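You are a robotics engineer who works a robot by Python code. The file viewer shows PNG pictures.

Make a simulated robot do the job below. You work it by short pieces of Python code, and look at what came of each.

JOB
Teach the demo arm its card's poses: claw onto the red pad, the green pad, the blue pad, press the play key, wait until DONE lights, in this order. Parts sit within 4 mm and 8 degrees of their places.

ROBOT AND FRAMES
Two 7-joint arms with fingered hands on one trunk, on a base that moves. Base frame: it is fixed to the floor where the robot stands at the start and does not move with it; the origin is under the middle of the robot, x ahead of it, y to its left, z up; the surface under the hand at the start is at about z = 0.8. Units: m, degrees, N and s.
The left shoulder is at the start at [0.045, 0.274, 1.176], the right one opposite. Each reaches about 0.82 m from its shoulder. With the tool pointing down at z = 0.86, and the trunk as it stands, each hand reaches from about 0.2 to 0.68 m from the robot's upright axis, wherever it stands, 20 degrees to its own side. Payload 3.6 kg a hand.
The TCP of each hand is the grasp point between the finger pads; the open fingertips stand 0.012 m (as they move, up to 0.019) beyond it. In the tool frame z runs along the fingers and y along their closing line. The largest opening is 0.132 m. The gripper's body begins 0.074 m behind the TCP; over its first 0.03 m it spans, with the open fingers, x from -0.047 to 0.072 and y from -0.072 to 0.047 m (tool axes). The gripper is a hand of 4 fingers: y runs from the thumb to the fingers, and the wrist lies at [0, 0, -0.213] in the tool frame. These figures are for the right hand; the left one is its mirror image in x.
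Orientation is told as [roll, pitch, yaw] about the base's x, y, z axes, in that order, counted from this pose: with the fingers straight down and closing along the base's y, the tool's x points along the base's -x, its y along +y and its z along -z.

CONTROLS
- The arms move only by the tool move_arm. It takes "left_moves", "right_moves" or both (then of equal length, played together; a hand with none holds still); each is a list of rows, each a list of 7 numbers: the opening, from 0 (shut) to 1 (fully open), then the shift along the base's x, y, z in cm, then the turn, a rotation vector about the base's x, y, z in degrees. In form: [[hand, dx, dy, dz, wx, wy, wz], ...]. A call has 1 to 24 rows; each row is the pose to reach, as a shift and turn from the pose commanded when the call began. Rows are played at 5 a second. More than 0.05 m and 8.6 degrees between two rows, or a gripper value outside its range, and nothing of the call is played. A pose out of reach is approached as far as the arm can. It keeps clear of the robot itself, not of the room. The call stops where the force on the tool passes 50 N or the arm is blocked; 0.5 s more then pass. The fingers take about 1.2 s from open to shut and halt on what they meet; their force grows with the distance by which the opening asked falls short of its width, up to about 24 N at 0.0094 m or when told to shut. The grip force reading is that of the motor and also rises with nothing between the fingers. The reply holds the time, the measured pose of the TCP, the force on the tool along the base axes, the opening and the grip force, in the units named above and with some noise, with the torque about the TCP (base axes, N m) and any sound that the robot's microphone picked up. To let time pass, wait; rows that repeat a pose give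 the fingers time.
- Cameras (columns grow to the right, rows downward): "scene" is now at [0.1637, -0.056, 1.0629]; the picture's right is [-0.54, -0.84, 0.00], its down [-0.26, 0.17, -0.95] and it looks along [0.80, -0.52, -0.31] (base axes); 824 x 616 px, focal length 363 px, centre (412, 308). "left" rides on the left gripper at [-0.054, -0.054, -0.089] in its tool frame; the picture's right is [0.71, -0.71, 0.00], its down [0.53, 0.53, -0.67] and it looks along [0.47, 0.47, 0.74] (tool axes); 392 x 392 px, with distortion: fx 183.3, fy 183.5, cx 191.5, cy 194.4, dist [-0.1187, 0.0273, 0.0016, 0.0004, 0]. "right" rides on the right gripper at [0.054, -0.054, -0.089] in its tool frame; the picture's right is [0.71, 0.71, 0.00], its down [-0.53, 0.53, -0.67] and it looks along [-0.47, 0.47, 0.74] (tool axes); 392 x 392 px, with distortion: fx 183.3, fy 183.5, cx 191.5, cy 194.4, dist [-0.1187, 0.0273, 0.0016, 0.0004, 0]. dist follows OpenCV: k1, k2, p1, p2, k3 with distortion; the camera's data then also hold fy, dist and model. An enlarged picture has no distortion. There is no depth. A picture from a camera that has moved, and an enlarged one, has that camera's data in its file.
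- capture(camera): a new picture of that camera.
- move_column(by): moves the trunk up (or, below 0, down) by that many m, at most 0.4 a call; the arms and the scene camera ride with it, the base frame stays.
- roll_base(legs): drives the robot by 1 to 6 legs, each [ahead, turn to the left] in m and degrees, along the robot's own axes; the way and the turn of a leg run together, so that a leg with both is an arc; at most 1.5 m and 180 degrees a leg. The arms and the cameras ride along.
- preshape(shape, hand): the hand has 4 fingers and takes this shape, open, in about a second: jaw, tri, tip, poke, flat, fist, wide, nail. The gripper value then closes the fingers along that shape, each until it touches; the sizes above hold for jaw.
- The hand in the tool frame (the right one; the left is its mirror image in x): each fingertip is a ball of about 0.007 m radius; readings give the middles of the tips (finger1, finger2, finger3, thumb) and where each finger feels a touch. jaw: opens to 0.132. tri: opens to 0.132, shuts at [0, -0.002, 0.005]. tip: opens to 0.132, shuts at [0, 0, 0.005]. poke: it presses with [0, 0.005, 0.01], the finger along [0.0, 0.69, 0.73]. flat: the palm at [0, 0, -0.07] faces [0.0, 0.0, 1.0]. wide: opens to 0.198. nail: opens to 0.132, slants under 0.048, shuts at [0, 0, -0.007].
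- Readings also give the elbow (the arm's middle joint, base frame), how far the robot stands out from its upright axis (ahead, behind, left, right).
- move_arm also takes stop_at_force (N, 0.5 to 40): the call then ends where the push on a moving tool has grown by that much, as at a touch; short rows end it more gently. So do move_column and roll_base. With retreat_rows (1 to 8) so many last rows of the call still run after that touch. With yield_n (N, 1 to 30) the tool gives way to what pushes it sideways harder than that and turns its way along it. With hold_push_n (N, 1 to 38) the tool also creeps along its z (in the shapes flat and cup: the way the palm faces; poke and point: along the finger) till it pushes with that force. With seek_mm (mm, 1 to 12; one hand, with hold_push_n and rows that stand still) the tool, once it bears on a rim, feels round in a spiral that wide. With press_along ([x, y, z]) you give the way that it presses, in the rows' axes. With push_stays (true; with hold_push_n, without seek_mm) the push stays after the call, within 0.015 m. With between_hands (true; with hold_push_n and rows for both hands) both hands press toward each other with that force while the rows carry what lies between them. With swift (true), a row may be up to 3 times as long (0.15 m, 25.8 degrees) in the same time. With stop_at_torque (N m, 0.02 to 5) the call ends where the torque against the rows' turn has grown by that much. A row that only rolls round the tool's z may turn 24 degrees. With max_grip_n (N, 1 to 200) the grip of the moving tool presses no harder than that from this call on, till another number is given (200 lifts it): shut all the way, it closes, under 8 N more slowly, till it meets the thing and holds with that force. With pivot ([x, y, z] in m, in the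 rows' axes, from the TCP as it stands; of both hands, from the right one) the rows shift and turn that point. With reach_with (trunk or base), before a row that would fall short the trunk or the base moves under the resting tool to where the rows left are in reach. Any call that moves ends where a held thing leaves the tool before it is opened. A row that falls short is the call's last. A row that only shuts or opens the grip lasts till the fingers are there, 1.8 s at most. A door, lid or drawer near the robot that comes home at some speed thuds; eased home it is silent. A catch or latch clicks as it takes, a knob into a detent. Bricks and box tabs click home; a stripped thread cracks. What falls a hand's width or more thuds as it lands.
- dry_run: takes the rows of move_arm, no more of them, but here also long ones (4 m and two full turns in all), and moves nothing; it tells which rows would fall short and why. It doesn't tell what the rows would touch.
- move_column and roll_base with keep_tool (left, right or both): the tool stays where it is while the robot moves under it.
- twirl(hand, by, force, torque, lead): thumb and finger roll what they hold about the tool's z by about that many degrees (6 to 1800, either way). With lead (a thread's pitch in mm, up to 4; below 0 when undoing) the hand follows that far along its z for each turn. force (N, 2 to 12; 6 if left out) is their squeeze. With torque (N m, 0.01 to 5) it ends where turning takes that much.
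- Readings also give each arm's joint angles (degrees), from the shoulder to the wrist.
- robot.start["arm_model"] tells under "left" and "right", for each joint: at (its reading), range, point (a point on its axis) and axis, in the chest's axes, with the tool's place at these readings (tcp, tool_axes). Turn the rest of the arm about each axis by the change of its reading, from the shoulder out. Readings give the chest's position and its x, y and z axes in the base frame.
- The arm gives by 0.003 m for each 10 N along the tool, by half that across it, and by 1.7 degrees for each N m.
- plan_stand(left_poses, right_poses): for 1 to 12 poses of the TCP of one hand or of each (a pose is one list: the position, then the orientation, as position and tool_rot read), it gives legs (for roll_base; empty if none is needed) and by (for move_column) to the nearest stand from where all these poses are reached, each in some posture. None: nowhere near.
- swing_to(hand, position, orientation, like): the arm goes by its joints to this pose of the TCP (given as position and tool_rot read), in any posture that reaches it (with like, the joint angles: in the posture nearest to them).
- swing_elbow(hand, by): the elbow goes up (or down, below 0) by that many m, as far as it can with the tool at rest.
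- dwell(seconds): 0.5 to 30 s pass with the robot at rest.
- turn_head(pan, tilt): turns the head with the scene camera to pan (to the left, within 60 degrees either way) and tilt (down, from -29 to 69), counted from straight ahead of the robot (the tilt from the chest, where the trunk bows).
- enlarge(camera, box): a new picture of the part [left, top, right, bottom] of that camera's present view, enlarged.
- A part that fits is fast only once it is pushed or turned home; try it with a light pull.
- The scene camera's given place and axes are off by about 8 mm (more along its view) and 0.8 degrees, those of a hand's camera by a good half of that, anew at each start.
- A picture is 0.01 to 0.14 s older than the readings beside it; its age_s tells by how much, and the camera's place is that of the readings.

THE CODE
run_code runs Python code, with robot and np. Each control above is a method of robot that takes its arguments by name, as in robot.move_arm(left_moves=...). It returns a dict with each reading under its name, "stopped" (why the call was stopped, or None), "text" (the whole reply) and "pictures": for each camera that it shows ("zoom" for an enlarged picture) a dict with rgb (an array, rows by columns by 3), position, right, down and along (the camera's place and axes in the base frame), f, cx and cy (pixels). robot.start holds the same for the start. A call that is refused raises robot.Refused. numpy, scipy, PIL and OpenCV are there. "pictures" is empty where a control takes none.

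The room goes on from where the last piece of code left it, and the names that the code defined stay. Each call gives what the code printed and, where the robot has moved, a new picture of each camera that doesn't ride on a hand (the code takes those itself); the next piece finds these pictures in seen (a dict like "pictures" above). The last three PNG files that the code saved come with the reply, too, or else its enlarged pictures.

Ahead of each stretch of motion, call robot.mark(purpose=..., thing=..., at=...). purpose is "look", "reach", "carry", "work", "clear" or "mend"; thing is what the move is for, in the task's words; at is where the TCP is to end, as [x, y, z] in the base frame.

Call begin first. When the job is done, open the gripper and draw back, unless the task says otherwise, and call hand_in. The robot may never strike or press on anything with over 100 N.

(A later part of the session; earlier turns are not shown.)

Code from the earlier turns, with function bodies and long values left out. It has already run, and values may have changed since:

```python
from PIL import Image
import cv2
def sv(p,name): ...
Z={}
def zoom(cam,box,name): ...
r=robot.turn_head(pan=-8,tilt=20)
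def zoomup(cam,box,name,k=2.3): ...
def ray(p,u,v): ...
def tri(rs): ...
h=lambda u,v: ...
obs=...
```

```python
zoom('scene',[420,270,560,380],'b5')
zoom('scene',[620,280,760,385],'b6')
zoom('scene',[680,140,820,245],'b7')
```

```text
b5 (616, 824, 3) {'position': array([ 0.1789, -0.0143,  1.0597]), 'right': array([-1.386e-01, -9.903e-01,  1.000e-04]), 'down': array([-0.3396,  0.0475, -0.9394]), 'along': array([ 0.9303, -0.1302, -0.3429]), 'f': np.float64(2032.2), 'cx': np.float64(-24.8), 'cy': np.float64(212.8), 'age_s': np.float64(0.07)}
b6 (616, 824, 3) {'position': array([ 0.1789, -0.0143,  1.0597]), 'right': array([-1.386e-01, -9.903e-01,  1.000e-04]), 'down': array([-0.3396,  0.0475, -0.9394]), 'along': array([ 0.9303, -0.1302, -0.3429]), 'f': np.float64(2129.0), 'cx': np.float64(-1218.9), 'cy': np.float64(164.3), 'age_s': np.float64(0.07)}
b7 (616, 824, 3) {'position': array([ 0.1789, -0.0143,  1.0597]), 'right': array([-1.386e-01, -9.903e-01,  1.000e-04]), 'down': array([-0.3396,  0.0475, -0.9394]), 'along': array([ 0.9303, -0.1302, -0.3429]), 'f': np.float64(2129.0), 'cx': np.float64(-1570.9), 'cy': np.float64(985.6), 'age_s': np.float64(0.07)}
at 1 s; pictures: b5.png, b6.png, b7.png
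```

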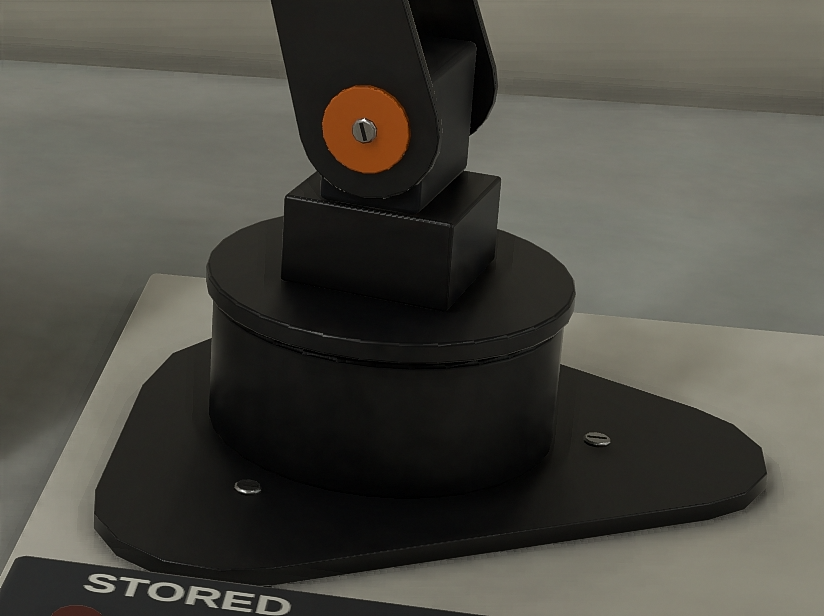

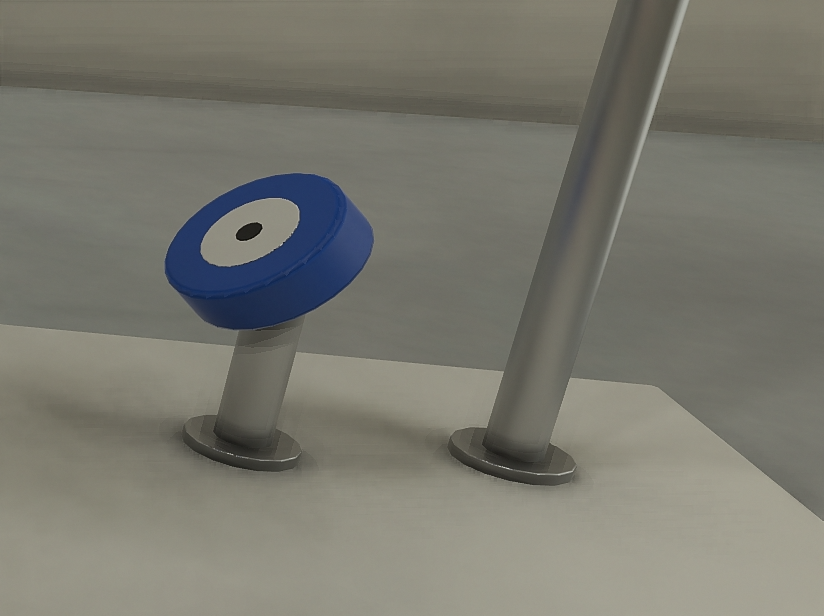

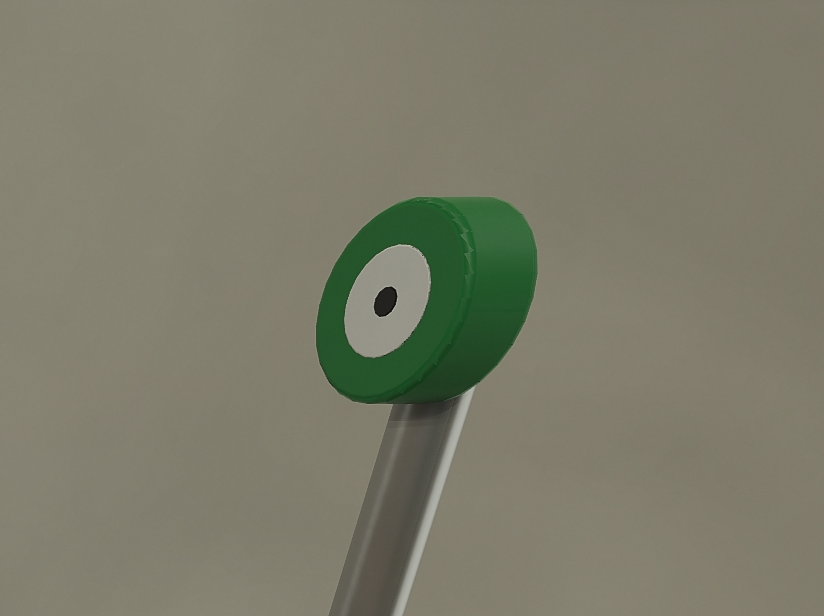

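```python
from scipy.spatial.transform import Rotation as Rot
from scipy.optimize import least_squares
def camof(n): return 'right' if CAM.get(n,n[0])=='r' else 'scene'
CAM={}
def corr(p,off):
    R=np.array([p['right'],p['down'],p['along']],float).T
    U,_,Vt=np.linalg.svd(R);R=U@Vt
    return np.array(p['position'])+R@off[:3], R@Rot.from_rotvec(off[3:]).as_matrix()
def proj(p,X,off=np.zeros(6)):
    o,R=corr(p,off);q=(np.atleast_2d(X)-o)@R
    x=q[:,0]/q[:,2];y=q[:,1]/q[:,2]
    if 'dist' in p and p['dist'] is not None:
        k1,k2,p1,p2,k3=p['dist'];r2=x*x+y*y;s=1+k1*r2+k2*r2*r2
        x,y=x*s+2*p1*x*y+p2*(r2+2*x*x),y*s+p1*(r2+2*y*y)+2*p2*x*y
    return np.c_[p['cx']+p['f']*x,p['cy']+p.get('fy',p['f'])*y]
R_0=np.diag([-1.,1,-1])
def Rtool(rpy): return Rot.from_euler('xyz',rpy,degrees=True).as_matrix()@R_0
st=r
Rl=Rtool(st['left_tool_rot']);pl=np.array(st['left_position'])
tipsL=pl+np.array(st['left_fingertips'])@Rl.T
def overlay(n,pts,off=np.zeros(6),rad=None,k=1,lines=None,name=None):
    p=Z[n];im=np.asarray(p['rgb']).astype(np.float32);im=(255*(im/255)**0.7).astype(np.uint8)
    im=cv2.resize(im,None,fx=k,fy=k,interpolation=cv2.INTER_CUBIC)
    f=lambda uv:tuple(int(round(((c+.5)*k-.5)*16)) for c in uv)
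    o,R=corr(p,off)
    for X in pts:
        if (X-o)@R[:,2]<0.01: continue
        uv=proj(p,X,off)[0]
        if np.abs(uv).max()>5000: continue
        cv2.circle(im,f(uv),24,(255,0,255),-1,cv2.LINE_AA,4)
        if rad: cv2.circle(im,f(uv),int(16*k*p['f']*rad/((X-o)@R[:,2])),(255,255,0),1,cv2.LINE_AA,4)
    for L in (lines or []):
        L=np.array(L)
        if ((L-o)@R[:,2]).min()<0.01: continue
        uv=proj(p,L,off)
        if np.abs(uv).max()>20000: continue
        for a,b in zip(uv[:-1],uv[1:]): cv2.line(im,f(a),f(b),(0,255,255),1,cv2.LINE_AA,4)
    Image.fromarray(im).save((name or 'ov_'+n)+'.png')
overlay('f1',tipsL,rad=0.007);overlay('f2',tipsL,rad=0.007)
Z['R1']=robot.capture(camera='right')['pictures']['right']
Rr=Rtool(st['right_tool_rot']);pr=np.array(st['right_position'])
tipsR=pr+np.array(st['right_fingertips'])@Rr.T
overlay('R1',np.r_[tipsR,tipsL],rad=0.007,k=3)
```

```text
at 1 s; pictures: ov_f1.png, ov_f2.png, ov_R1.png
```

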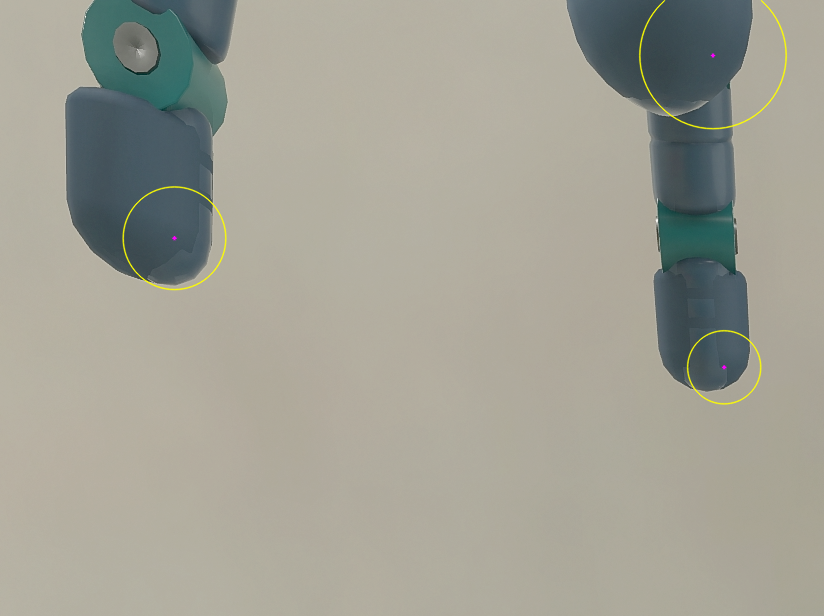

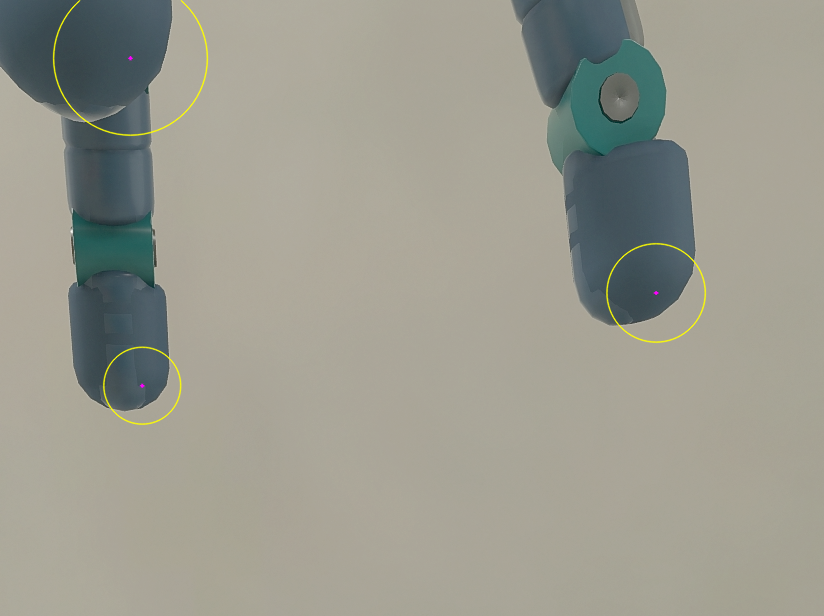

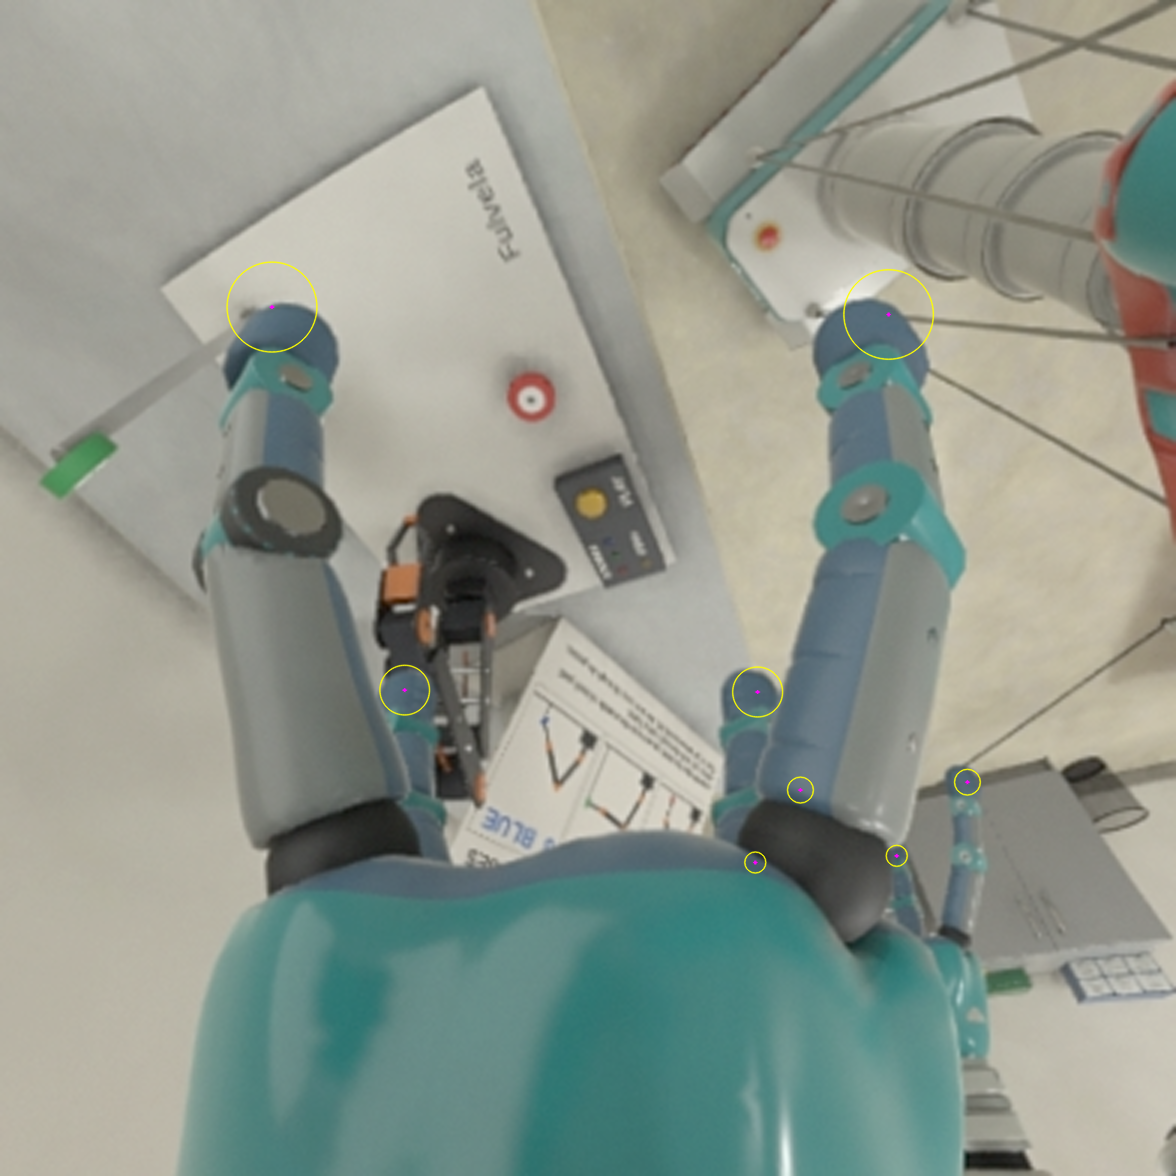

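```python
zoomup('right',[62,90,128,156],'r9')
zoomup('right',[258,88,324,154],'r10')
zoomup('right',[110,205,280,290],'r11')
```

```text
r9 (392, 392, 3) 918.8 717.1 583.6 [ 0.3066 -0.3768  1.2623]
r10 (392, 392, 3) 914.3 -338.9 593.1 [ 0.3066 -0.3768  1.2623]
r11 (392, 392, 3) 399.6 187.6 74.4 [ 0.3066 -0.3768  1.2623]
at 1 s; pictures: r9.png, r10.png, r11.png
```

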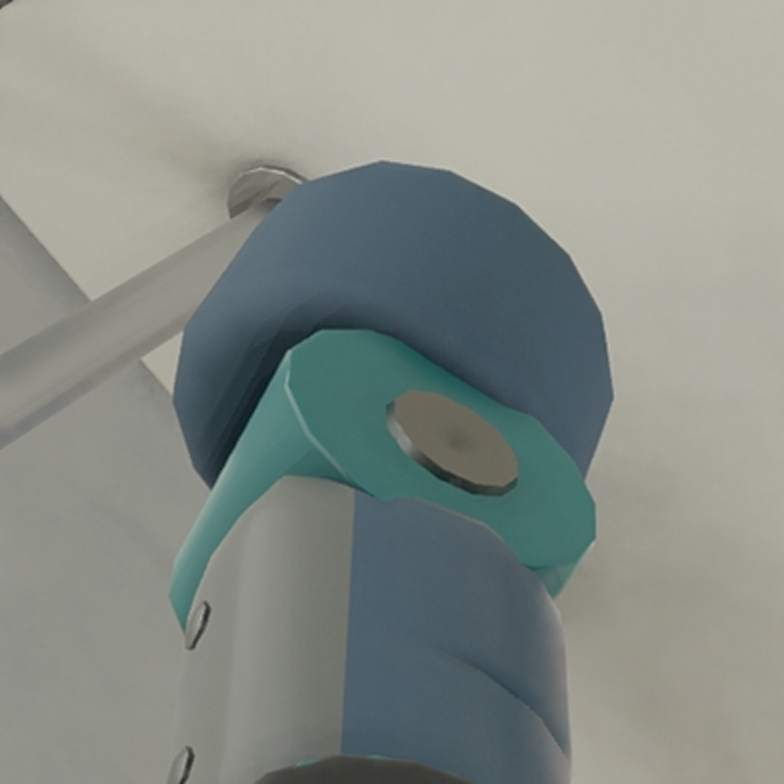

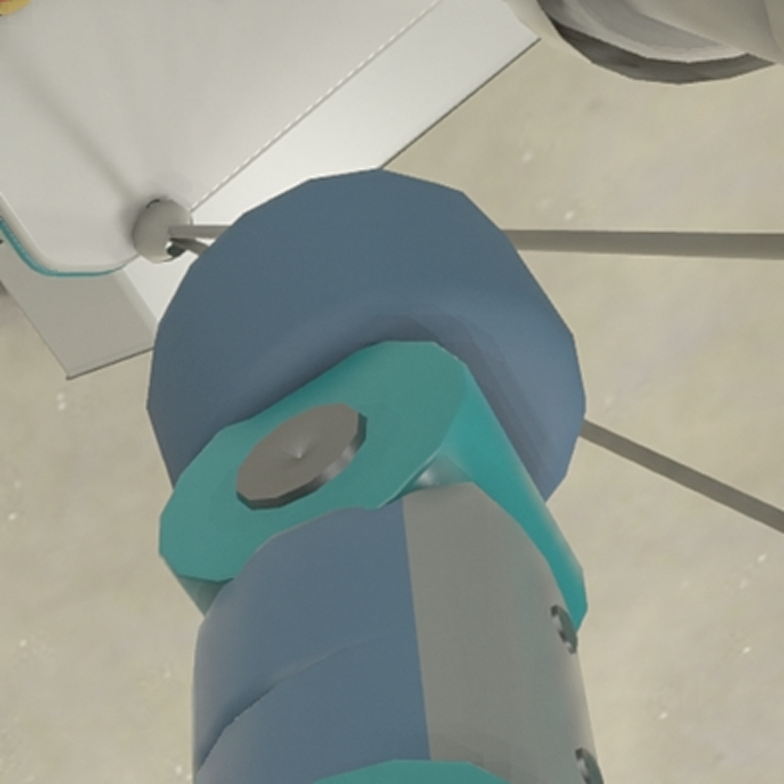

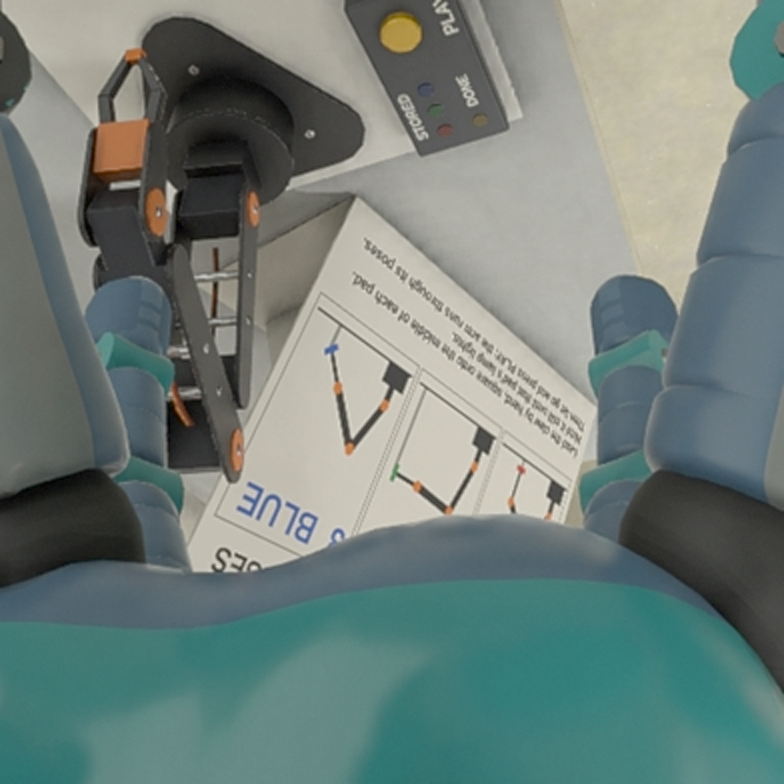

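```python
ez=np.array([0,0,1.])
def frame(psi):
    e=np.array([np.cos(psi),np.sin(psi),0]);m=np.array([np.sin(psi),-np.cos(psi),0]);return e,m
def dirn(psi,q):
    e,m=frame(psi);return e*np.cos(q)+ez*np.sin(q), -e*np.sin(q)+ez*np.cos(q), m
D=np.radians
P0=dict(bx=.638,by=-.184,zs=.911,L1=.146,L2=.156,L3=.088,psi=D(-126),q1=D(108),q2=D(-13.5),q3=D(-66),
 w1=.022,w2=.022,w3=.02,w4=.02,w5=.02,tf1=.045,tf2=.075,tu1=.073,tu2=.044,
 pa=.02,pw=.017,pz0=.87,pz1=.89,ba0=.02,ba1=.042,bw=.014,bh=.012,ka=.06,kw=.016,kh=.004,tw=.004,th=.004,zb=.82,zl=.84)
free={'red':[.457,-.2757,.8439],'green':[.573,-.47,1.04],'blue':[.5965,-.425,.87],'play':[.493,-.169,.846],'ps1':[.619,-.2375,.827],'ps2':[.608,-.143,.825],
 'lampb':[.514,-.122,.84],'lampg':[.522,-.104,.84],'done':[.505,-.077,.84],'cFR':[.62,-.55,.82],'cNR':[.33,-.45,.82],'cNL':[.48,-.04,.82],'cFL':[.76,-.15,.82],'bfoot':[.59,-.43,.82],'gfoot':[.57,-.48,.82]}
def armpts(P,psi,q1,q2,q3):
    e,m=frame(psi);S=np.array([P['bx'],P['by'],P['zs']])
    a1,_,_=dirn(psi,q1);a2,_,_=dirn(psi,q2);a,n,_=dirn(psi,q3)
    E=S+P['L1']*a1;W=E+P['L2']*a2;B=np.array([P['bx'],P['by'],0])
    c=lambda x,y,z:W+x*a+y*n+z*m
    return dict(S=S,E=E,W=W,T=c(P['L3'],0,0),shoulder=S+P['w1']*m,elbow=E+P['w2']*m,wrist=W+P['w3']*m,
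     f1=E+P['tf1']*a2+P['w4']*m,f2=E+P['tf2']*a2+P['w4']*m,u1=S+P['tu1']*a1+P['w5']*m,u2=S+P['tu2']*a1+P['w5']*m,
     pTNL=B-P['pa']*e+P['pw']*m+P['pz1']*ez,pTNR=B+P['pa']*e+P['pw']*m+P['pz1']*ez,pTFR=B+P['pa']*e-P['pw']*m+P['pz1']*ez,
     pBNL=B-P['pa']*e+P['pw']*m+P['pz0']*ez,pBNR=B+P['pa']*e+P['pw']*m+P['pz0']*ez,pBFR=B+P['pa']*e-P['pw']*m+P['pz0']*ez,
     bFF=c(P['ba1'],P['bh'],-P['bw']),bFN=c(P['ba1'],P['bh'],P['bw']),bBF=c(P['ba0'],P['bh'],-P['bw']),bBN=c(P['ba0'],P['bh'],P['bw']),bFNb=c(P['ba1'],-P['bh'],P['bw']),
     kTN=c(P['ka'],P['kh'],P['kw']),kBN=c(P['ka'],-P['kh'],P['kw']),kTF=c(P['ka'],P['kh'],-P['kw']),
     tTN=c(P['L3'],P['th'],P['tw']),tBN=c(P['L3'],-P['th'],P['tw']),tTF=c(P['L3'],P['th'],-P['tw']))
ob=[]
def add(k,*os,s=1.):
    for n,u,v in os: ob.append((k,n,u,v,s))
for k in obs:
    if k!='tip': add(k,*obs[k],s=.7)
add('wrist',('b4',340.5,179));add('shoulder',('b5',363.5,130.5),('a4',312,60));add('ps1',('b5',597,437));add('ps2',('b5',247.5,485))
add('green',('b7',385.5,301.5),('r6',*h(410,437)),s=.7);add('blue',('b6',249,231.5),s=.7)
add('pTNL',('b5',285,197),('a4',279,101),s=1.5);add('pTNR',('b5',452,223),('a4',368,104),('r3',*h(523,416)),s=1.5);add('pTFR',('b5',501,177),('a4',397,75),('r3',*h(376,432)),s=1.5)
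add('pBNL',('b5',281,276),s=2);add('pBNR',('b5',448,309),('r3',*h(532,363)),s=2);add('pBFR',('b5',495,259),('r3',*h(390,377)),s=2)
add('bFF',('r3',*h(164,324)),('a2',468,366),s=2);add('bFN',('r3',*h(291,312)),s=2);add('bBF',('r3',*h(152,447)),s=2);add('bFNb',('b4',370,389),('a2',392,417),s=3)
add('kTN',('r3',*h(321,237)),('a2',465,479),('b4',445,458),s=1.5);add('kBN',('r3',*h(333,250)),('a2',444,488),('b4',418,465),s=1.5);add('kTF',('r3',*h(163,254)),s=1.5)
add('tTN',('r3',*h(270,135)),('a2',523,567),('b4',484,554),s=2.5);add('tBN',('a2',498,576),('b4',454,560),s=2.5);add('tTF',('r3',*h(233,138)),('a2',528,556),('b4',490,544),s=2.5)
add('cFR',('b6',657,386),('a3',509,367),('r7',*h(170,302)),s=2);add('cNR',('a3',774,595),('r8',*h(361,226)),s=2);add('cNL',('a4',35,533),('r4',*h(662,668)),s=2);add('cFL',('a4',226,151),('b5',151,274),s=2)
add('bfoot',('b6',243,439),('a3',395,406),s=1.5);add('gfoot',('b6',513,452),('a3',470,396),s=1.5)
CAM.update(f1='s',f2='s',R1='r')
fixed=[(tipsL[1],'f1',163,236,6),(tipsL[0],'f1',706,356,5),(tipsL[2],'f1',668,46,9),(tipsL[3],'f2',618,278,6),
 (tipsR[3],'r9',*h(410,320),18),(tipsR[0],'r10',*h(355,330),18),(tipsR[2],'r11',*h(135,311),3),(tipsR[1],'r11',*h(628,309),3)]
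pk=list(P0);fk=list(free)
def unpack(x):
    off={'scene':x[:6],'right':x[6:12]};P=dict(zip(pk,x[12:12+len(pk)]));F=dict(zip(fk,x[12+len(pk):12+len(pk)+3*len(fk)].reshape(-1,3)));return off,P,F
def res(x,pr=False):
    off,P,F=unpack(x);A=armpts(P,P['psi'],P['q1'],P['q2'],P['q3']);A.update(F);r=[]
    for k,n,u,v,s in ob:
        e=(proj(Z[n],A[k],off[camof(n)])[0]-(u,v));r+=list(e/s)
        if pr and np.abs(e/s).max()>1.8: print(k,n,e.round(1))
    for X,n,u,v,s in fixed:
        e=(proj(Z[n],X,off[camof(n)])[0]-(u,v));r+=list(e/s)
        if pr: print(n,e.round(1))
    r+=list(off['scene']/np.r_[.004,.004,.007,[D(.5)]*3])+list(off['right']/np.r_[.003,.003,.004,[D(.3)]*3])
    for k in('cFR','cNR','cNL','cFL'): r.append((F[k][2]-P['zb'])/.0005)
    for k in('bfoot','gfoot'): r.append((F[k][2]-P['zb']-.003)/.001)
    for k in('lampb','lampg','done'): r.append((F[k][2]-P['zl'])/.0002)
    r.append((F['ps1'][2]-F['ps2'][2])/.0002)
    return np.array(r)
x0=np.r_[np.zeros(12),[P0[k] for k in pk],np.array([free[k] for k in fk]).ravel()]
sol=least_squares(res,x0,loss='soft_l1',x_scale=.01);res(sol.x,True)
off,P,F=unpack(sol.x);sd=np.sqrt(np.diag(np.linalg.inv(sol.jac.T@sol.jac)));so,sP,sF=unpack(sd)
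for k in off: print(k,(off[k][:3]*1000).round(1),np.degrees(off[k][3:]).round(2))
print({k:(round(np.degrees(v),2) if k in('psi','q1','q2','q3') else round(v,4)) for k,v in P.items()})
for k in F:
    d=F[k][:2]-(P['bx'],P['by']);print(k,F[k].round(4),(sF[k]*1000).round(1),'r',np.hypot(*d).round(4),'az',np.degrees(np.arctan2(d[1],d[0])).round(2))
```

```text
pTNR b5 [0.6 3. ]
f1 [-6.1 -2.6]
f1 [ 2.9 -0.6]
f1 [4.3 1.8]
f2 [11.2 -2.3]
r9 [10.5  4.1]
r10 [-31.5  13.7]
r11 [ 0.1 -2.5]
r11 [-2.2 -2. ]
scene [ 5.1  1.2 -2.5] [-0.45 -0.56  0.25]
right [  1.4  -2.6 -10.2] [-0.25 -0.13  0.46]
{'bx': np.float64(0.6445), 'by': np.float64(-0.1873), 'zs': np.float64(0.9061), 'L1': np.float64(0.1496), 'L2': np.float64(0.1597), 'L3': np.float64(0.0891), 'psi': np.float64(-127.95), 'q1': np.float64(108.05), 'q2': np.float64(-14.04), 'q3': np.float64(-65.82), 'w1': np.float64(0.0259), 'w2': np.float64(0.0219), 'w3': np.float64(0.0173), 'w4': np.float64(0.0205), 'w5': np.float64(0.0245), 'tf1': np.float64(0.0449), 'tf2': np.float64(0.075), 'tu1': np.float64(0.0749), 'tu2': np.float64(0.0449), 'pa': np.float64(0.0217), 'pw': np.float64(0.0197), 'pz0': np.float64(0.8615), 'pz1': np.float64(0.8835), 'ba0': np.float64(0.0195), 'ba1': np.float64(0.0453), 'bw': np.float64(0.0128), 'bh': np.float64(0.0075), 'ka': np.float64(0.0636), 'kw': np.float64(0.0165), 'kh': np.float64(0.0026), 'tw': np.float64(0.0041), 'th': np.float64(0.0031), 'zb': np.float64(0.8128), 'zl': np.float64(0.8367)}
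red [ 0.4554 -0.2765  0.8385] [1.4 1.  0.8] r 0.2091 az -154.75
green [ 0.5701 -0.4685  1.0354] [1.8 1.4 0.6] r 0.291 az -104.82
blue [ 0.5826 -0.4134  0.8701] [4.2 3.7 1.8] r 0.2345 az -105.3
play [ 0.4915 -0.1684  0.8418] [1.6 0.8 0.9] r 0.1542 az 172.97
ps1 [ 0.6229 -0.2385  0.8194] [2.1 1.2 1. ] r 0.0556 az -112.81
ps2 [ 0.6107 -0.1426  0.8194] [2.1 1.  1. ] r 0.0561 az 127.11
lampb [ 0.5132 -0.1215  0.8367] [1.7 0.8 1. ] r 0.1469 az 153.38
lampg [ 0.521  -0.1028  0.8367] [1.8 0.8 1. ] r 0.1496 az 145.61
done [ 0.5049 -0.0746  0.8367] [1.7 0.8 1. ] r 0.1794 az 141.09
cFR [ 0.5966 -0.5542  0.813 ] [2.5 2.3 1.3] r 0.37 az -97.44
cNR [ 0.3231 -0.4399  0.8126] [1.4 1.4 1.3] r 0.4088 az -141.83
cNL [ 0.4917 -0.0375  0.8128] [2.  0.9 1.3] r 0.214 az 135.59
cFL [ 0.7661 -0.1519  0.8128] [3.9 1.5 1.4] r 0.1266 az 16.23
bfoot [ 0.5819 -0.4253  0.8158] [3.1 2.7 1.6] r 0.2461 az -104.74
gfoot [ 0.5667 -0.4827  0.8158] [3.1 3.1 1.6] r 0.3055 az -104.76
at 1 s; pictures: none, as the robot has not moved
```

```python
def rect(n,O,ax,ay,xr,yr,k=8000,name='rect',g=.55):
    xs=np.arange(xr[0],xr[1],1/k);ys=np.arange(yr[1],yr[0],-1/k)
    X=O+xs[None,:,None]*ax+ys[:,None,None]*ay
    uv=proj(Z[n],X.reshape(-1,3),off[camof(n)]).reshape(len(ys),len(xs),2).astype(np.float32)
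    im=cv2.remap(np.asarray(Z[n]['rgb']).astype(np.uint8),uv[...,0],uv[...,1],cv2.INTER_CUBIC)
    im=(255*(im/255.)**g).astype(np.uint8);ov=im.copy()
    for x in np.arange(np.ceil(xr[0]*100),xr[1]*100):
        u=int((x/100-xr[0])*k);cv2.line(ov,(u,0),(u,len(ys)),(0,255,255) if x else (255,0,255),1);cv2.putText(im,str(int(x*10)),(u+2,12),0,.4,(255,255,0))
    for y in np.arange(np.ceil(yr[0]*100),yr[1]*100):
        v=int((yr[1]-y/100)*k);cv2.line(ov,(0,v),(len(xs),v),(0,255,255) if y else (255,0,255),1);cv2.putText(im,str(int(y*10)),(2,v-2),0,.4,(255,255,0))
    im=cv2.addWeighted(im,.7,ov,.3,0);Image.fromarray(im).save(name+'.png');return im
A=armpts(P,P['psi'],P['q1'],P['q2'],P['q3']);a,n,m=dirn(P['psi'],P['q3'])
rect('a2',A['W']+.0150*m,a,n,(-.04,.1),(-.05,.03),name='q1')
rect('b4',A['W']+.0150*m,a,n,(-.04,.1),(-.05,.03),name='q2')
rect('r3',A['W']+.008*n,a,m,(-.04,.1),(-.035,.035),name='q3')
print({k:A[k].round(4) for k in 'SEWT'},a,n,m)
```

```text
{'S': array([ 0.6445, -0.1873,  0.9061]), 'E': array([ 0.673 , -0.1507,  1.0483]), 'W': array([ 0.5777, -0.2729,  1.0096]), 'T': array([ 0.5553, -0.3017,  0.9283])} [-0.25187239 -0.32296609 -0.91227913] [-0.56102366 -0.71937866  0.40956904] [-0.78855104  0.61496931  0.        ]
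at 1 s; pictures: q1.png, q2.png, q3.png
```

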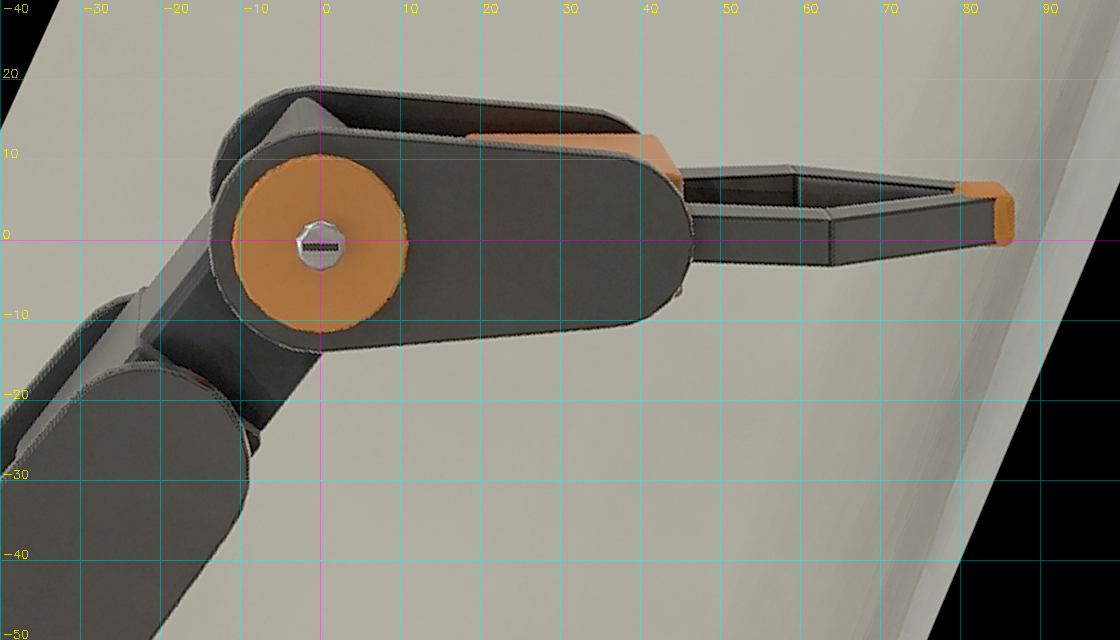

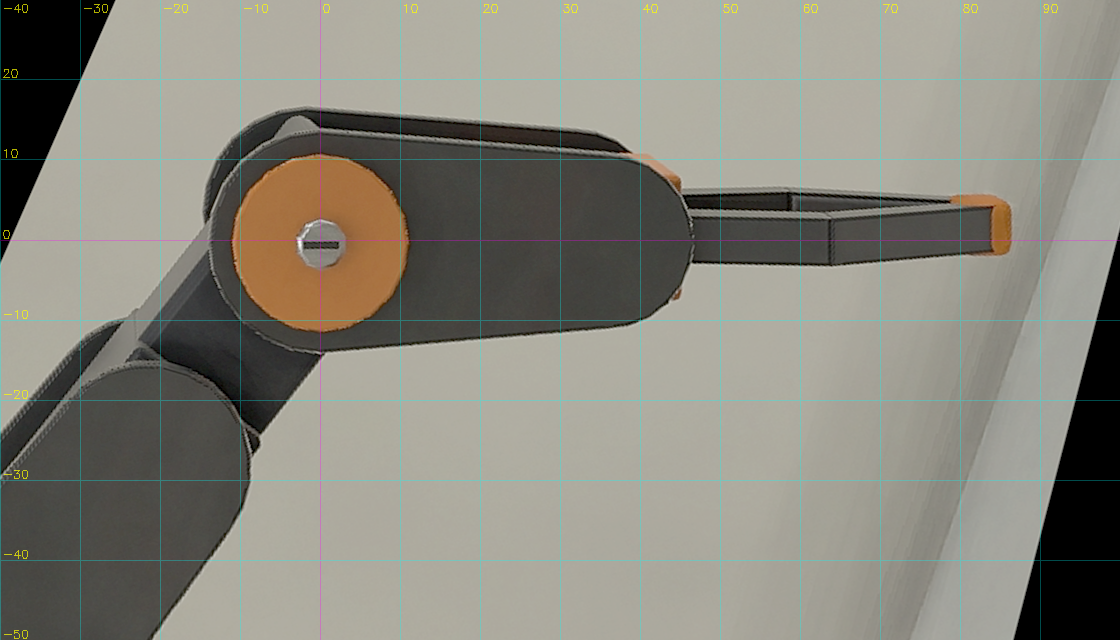

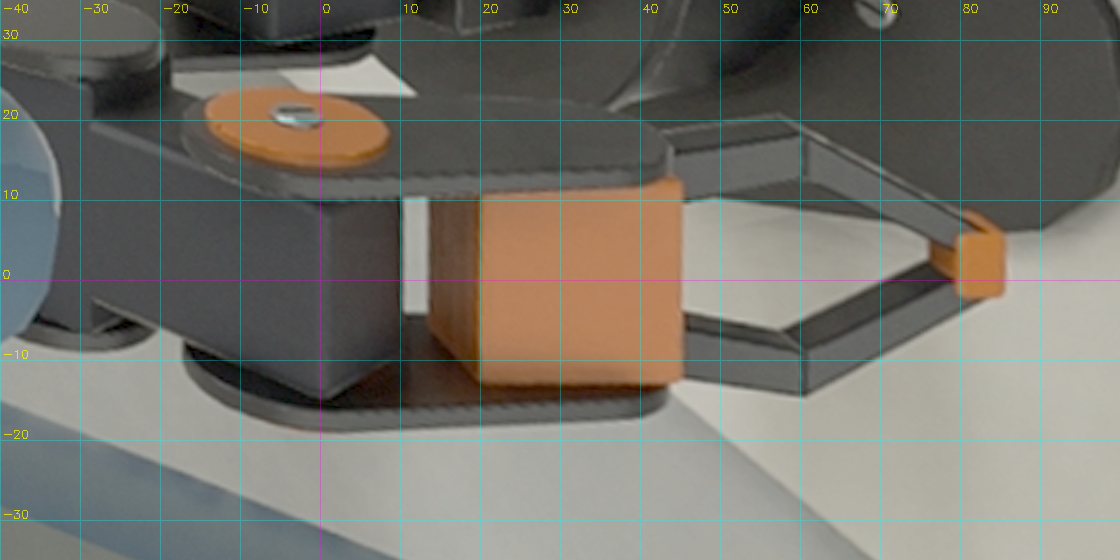

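```python
def white_edge(n,c,R):
    im=np.asarray(Z[n]['rgb']).astype(float);g=im.min(2);pts=[]
    from scipy.ndimage import map_coordinates
    for t in np.linspace(0,2*np.pi,48,endpoint=False):
        rr=np.arange(0,R,.25);v=map_coordinates(g,[c[1]+rr*np.sin(t),c[0]+rr*np.cos(t)],order=1)
        mx=np.percentile(v,92);i0=np.argmax(v>.85*mx);lo=np.min(v[i0:]);th=(mx+lo)/2
        i=i0+np.argmax(v[i0:]<th)
        pts.append((c[0]+rr[i]*np.cos(t),c[1]+rr[i]*np.sin(t)))
    return np.array(pts)
def rays(n,uv):
    p=Z[n];o,R=corr(p,off[camof(n)]);uv=np.atleast_2d(uv)
    d=np.c_[(uv[:,0]-p['cx'])/p['f'],(uv[:,1]-p['cy'])/p['f'],np.ones(len(uv))]@R.T
    return o,d/np.linalg.norm(d,axis=1)[:,None]
for k,vs,az,q in [('red',[('a4',(720.5,292),36),('r4',h(227.5,176.5),28)],-154.75,-88),('green',[('b7',(385.5,301.5),75),('a3',(473,79),24)],-104.8,0),('blue',[('b6',(249,231.5),66),('a3',(383.5,336),22)],-105,-45)]:
    Es=[(n_,white_edge(n_,c,R)) for n_,c,R in vs]
    def rs(x):
        nn=dirn(x[0],x[1])[0];r=[]
        for (n_,pts),(_,c,_) in zip(Es,vs):
            o,d=rays(n_,pts);X=o+d*(((F[k]-o)@nn)/(d@nn))[:,None]
            r+=list((np.linalg.norm(X-X.mean(0),axis=1)-x[2])*1000)
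        return np.array(r)
    s_=least_squares(rs,[D(az),D(q),.01],loss='soft_l1',f_scale=.2);print(k,np.degrees(s_.x[:2]).round(1),s_.x[2].round(4),np.std(s_.fun).round(2))
def ik(P,r,z,q3):
    w=np.array([r-P['L3']*np.cos(q3),z-P['L3']*np.sin(q3)-P['zs']]);d=np.hypot(*w)
    q1=np.arctan2(w[1],w[0])+np.arccos((P['L1']**2+d*d-P['L2']**2)/(2*P['L1']*d))
    e=w-P['L1']*np.array([np.cos(q1),np.sin(q1)]);return q1,np.arctan2(e[1],e[0]),q3
def cyl(X): 
    d=X[:2]-(P['bx'],P['by']);return np.arctan2(d[1],d[0]),np.hypot(*d),X[2]
TH=D(60)
def toolpose(psi,r,z,q3,back=0.,th=None,x0=.021,z0=.012,side=-1):
    th=TH if th is None else th
    a,n,m=dirn(psi,q3);e,_=frame(psi);T=np.array([P['bx'],P['by'],z])+r*e;W=T-P['L3']*a
    zt=a*np.cos(th)-n*np.sin(th);xp=a*np.sin(th)+n*np.cos(th)
    c=side*m;s=np.cross(zt,c)
    R=np.c_[(c+s)/2**.5,(s-c)/2**.5,zt]
    return W+x0*xp+(z0-back)*zt,R
def row(g,p,R,p0,R0): return [float(g)]+list(map(float,(p-p0)*100))+list(map(float,Rot.from_matrix(R@R0.T).as_rotvec(degrees=True)))
def rpy(R): return Rot.from_matrix(R@R_0).as_euler('xyz',degrees=True)
cp,cR=np.array([0.3586,-0.3234,1.1726]),Rtool([0,0,0])
K0=np.r_[cyl(A['T']),P['q3']];KR=np.r_[cyl(F['red']),D(-90)];KG=np.r_[cyl(F['green']),0];KB=np.r_[cyl(F['blue']),D(-45)]
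for K in(K0,KR,KG,KB):
    p,R=toolpose(*K);print(p.round(3),rpy(R).round(1),np.linalg.det(R).round(3),np.degrees(ik(P,*K[1:])).round(1))
seq=[toolpose(*K0,back=.07),toolpose(*K0)]
for Ka,Kb,N in((K0,KR,4),(KR,KG,8),(KG,KB,4)):
    seq+=[toolpose(*(Ka+(Kb-Ka)*t)) for t in np.arange(1,N+1)/N]
d=robot.dry_run(right_moves=[row(.7,p,R,cp,cR) for p,R in seq]);print(d['text'])
zoomup('right',[285,245,355,392],'r12')
```

```text
red [-163.8  -90.5] 0.011 0.11
green [-103.9   -0.4] 0.0109 0.14
blue [-103.3  -45.2] 0.0109 0.2
[ 0.572 -0.281  0.988] [-27.  -24.4 103. ] 1.0 [108.1 -14.  -65.8]
[ 0.455 -0.277  0.903] [-50.8 -37.8  88.7] 1.0 [ 55.1 -39.3 -90. ]
[ 0.587 -0.406  1.036] [ 22.2  20.7 124.3] 1.0 [73.4 -5.   0. ]
[ 0.595 -0.369  0.916] [-10.7 -10.5 120.7] 1.0 [ 67.6 -44.2 -45. ]
every row is in reach
right fingertips at the last pose, as now bent (base frame): [[0.63, -0.429, 0.9], [0.531, -0.403, 0.9], [0.557, -0.308, 0.927], [0.656, -0.334, 0.927]]
r12 (392, 392, 3) 417.0 -125.9 -119.3 [ 0.3066 -0.3768  1.2623]
at 1 s; pictures: scene, r12.png
```

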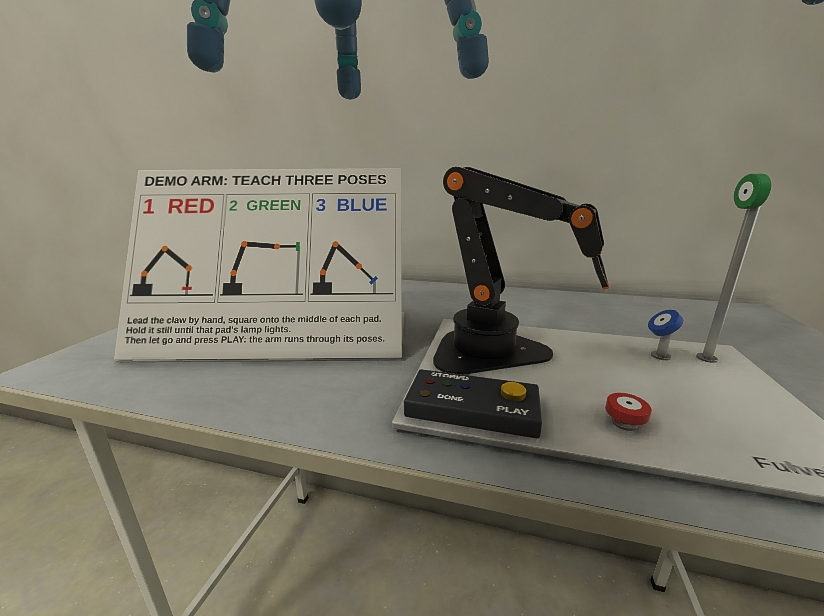

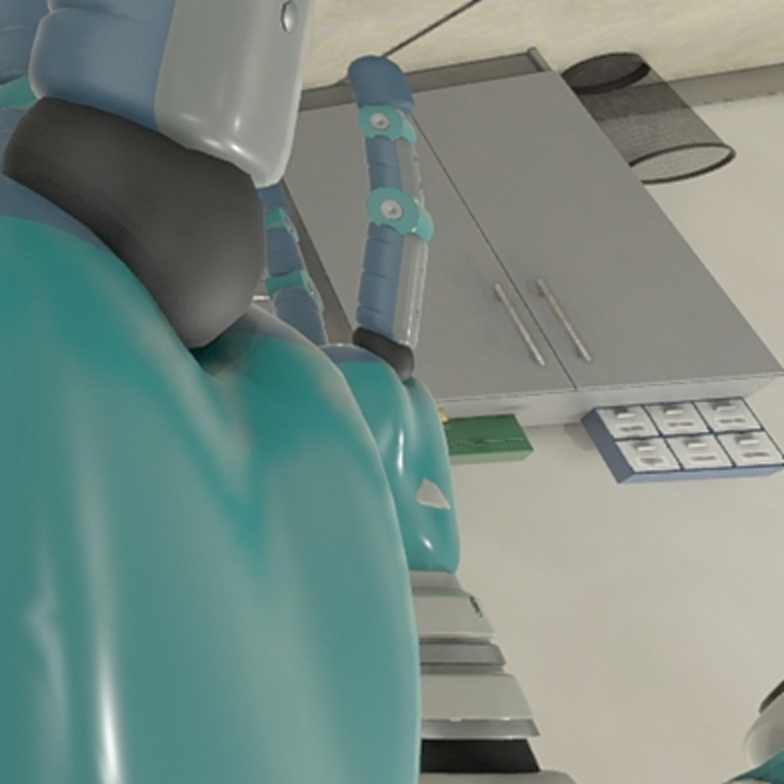

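```python
from scipy.spatial.transform import Slerp
def ease(N): t=np.arange(1,N+1)/N; return t*t*(3-2*t)
def ease2(N,k=.25):
    t=np.linspace(0,1,1001);v=np.minimum(1,np.minimum(t,1-t)/k);s=np.cumsum(v);s=(s-s[0])/(s[-1]-s[0]);return np.interp(np.arange(1,N+1)/N,t,s)
cg=1.0;LOG=[]
def brief(r,hand='right'):
    R=Rtool(r[hand+'_tool_rot']);p=np.array(r[hand+'_position'])
    print('t',r['clock'],'stopped',r['stopped'],'pos',p,'err mm',((p-cp)*1000).round(1),'err deg',Rot.from_matrix(R@cR.T).as_rotvec(degrees=True).round(1))
    print(' F',r[hand+'_wrist_force'],'T',r[hand+'_torque'],'gap',r[hand+'_finger_gap'],'grip',r[hand+'_grip_force'],'q',r[hand+'_joint angles'])
    print(' tips',r[hand+'_fingertips'],'chest',r['chest position'])
    for ln in r['text'].split('\n'):
        if not ln.startswith(('clock','left_','right_pos','right_tool','right_wrist','right_torque','right_finger_gap','right_fingertips','right_grip','right_shape','right_joint','right_elbow','trunk','robot x','stands','chest','head')): print(' |',ln)
def play(seq,**kw):
    global cp,cR,cg,st
    rows=[row(g,p,R,cp,cR) for g,p,R in seq]
    r=robot.move_arm(right_moves=rows,**kw);st=r;LOG.append(r)
    cg,cp,cR=seq[-1]
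    brief(r);return r
def steps(seq):
    pp,RR=cp,cR;o=[]
    for g,p,R in seq: o.append((np.linalg.norm(p-pp),np.degrees(Rot.from_matrix(R@RR.T).magnitude())));pp,RR=p,R
    return np.array(o).max(0).round(3)
p1,R1=toolpose(*K0,back=.07)
sl=Slerp([0,1],Rot.from_matrix([cR,R1]));ctl=p1-.07*R1[:,2]
ts=ease2(18)
seq=[(1-.3*t,(1-t)**2*cp+2*t*(1-t)*ctl+t*t*p1,sl(t).as_matrix()) for t in ts]
print(steps(seq))
robot.mark(purpose="reach",thing="the demo arm's claw",at=list(map(float,toolpose(*K0)[0])))
r=play(seq)
Z['R2']=robot.capture(camera='right')['pictures']['right'];CAM['R2']='r'
def armlines(P,psi,q1,q2,q3):
    A=armpts(P,psi,q1,q2,q3);a,n,m=dirn(psi,q3);c=lambda x,y,z:A['W']+x*a+y*n+z*m
    L=[]
    for s in(1,-1):
        o=[c(.0135*np.cos(t),.0135*np.sin(t),s*.0155) for t in np.linspace(D(85),D(275),14)]+[c(.036+.0105*np.cos(t),.0105*np.sin(t),s*.0155) for t in np.linspace(D(-85),D(85),12)]
        L.append(o+o[:1]);L.append([c(.0636,.0026,s*.0165),c(P['L3'],.003,s*.004),c(P['L3'],-.003,s*.004),c(.0636,-.0026,s*.0165),c(.0636,.0026,s*.0165)])
    return L,A
L,A=armlines(P,P['psi'],P['q1'],P['q2'],P['q3'])
overlay('R2',[F['red'],F['play'],F['blue'],F['green'],F['done']],off['right'],k=3,lines=L)
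```

```text
[0.023 7.546]
t 6.0 stopped None pos [ 0.5456 -0.3133  1.0459] err mm [-0.8 -0.2  1.6] err deg [-0.1 -0.1 -0.1]
 F [0.2, 0.6, -0.1] T [0.03, 0.0, -0.05] gap 0.0939 grip 0.0 q [62.8, 75.9, -47.3, 95.4, -76.4, 65.5, 24.6]
 tips [[0.0533, -0.0003, 0.0062], [-0.0001, 0.0534, 0.0062], [-0.0524, 0.0006, 0.006], [0.0004, -0.0537, 0.0058]] chest [0.0052, 0.0007, 1.1529]
 | right joints allow a turn about the tool's z of: [150.0, -190.0]
at 6 s; pictures: scene, ov_R2.png
```

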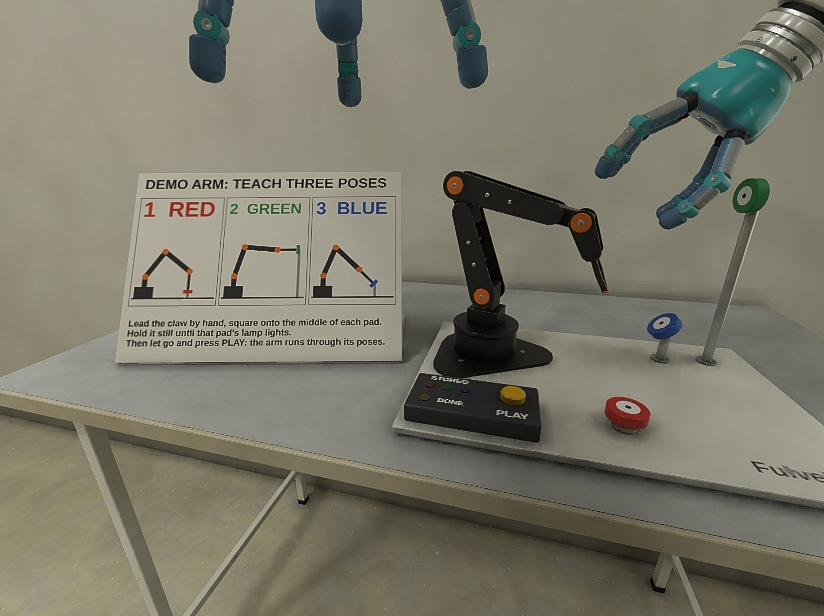

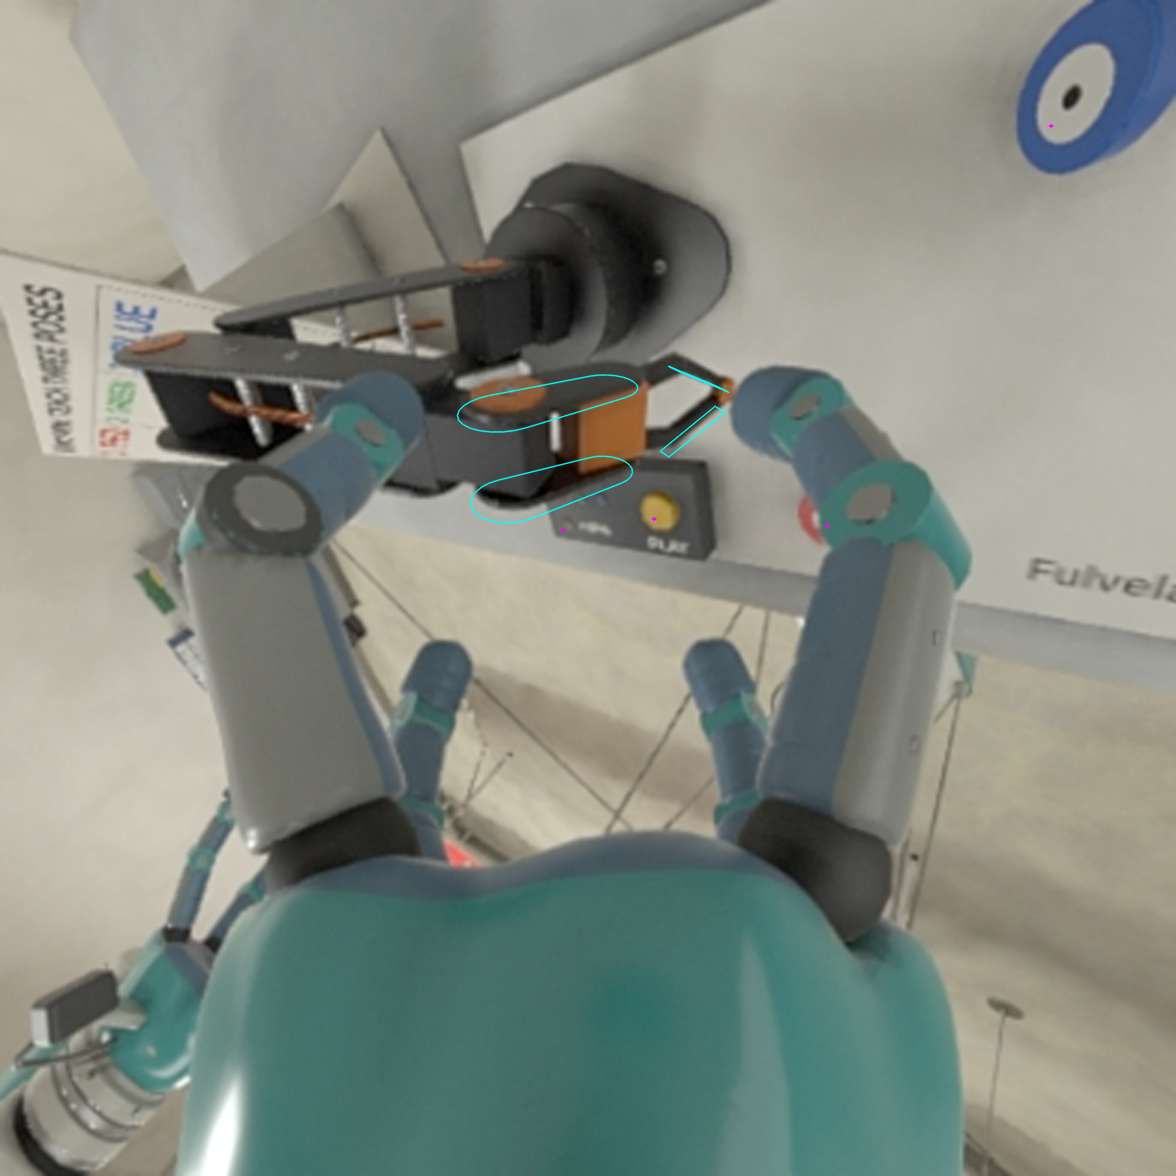

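```python
zoomup('right',[150,100,250,200],'r20')
zoomup('right',[140,40,250,150],'r21')
zoomup('right',[322,0,392,70],'r22')
```

```text
r20 (392, 392, 3) 687.6 162.2 370.6 [ 0.5742 -0.4011  1.118 ]
r21 (392, 392, 3) 571.5 184.0 531.2 [ 0.5742 -0.4011  1.118 ]
r22 (392, 392, 3) 842.8 -668.9 1032.3 [ 0.5742 -0.4011  1.118 ]
at 6 s; pictures: r20.png, r21.png, r22.png
```

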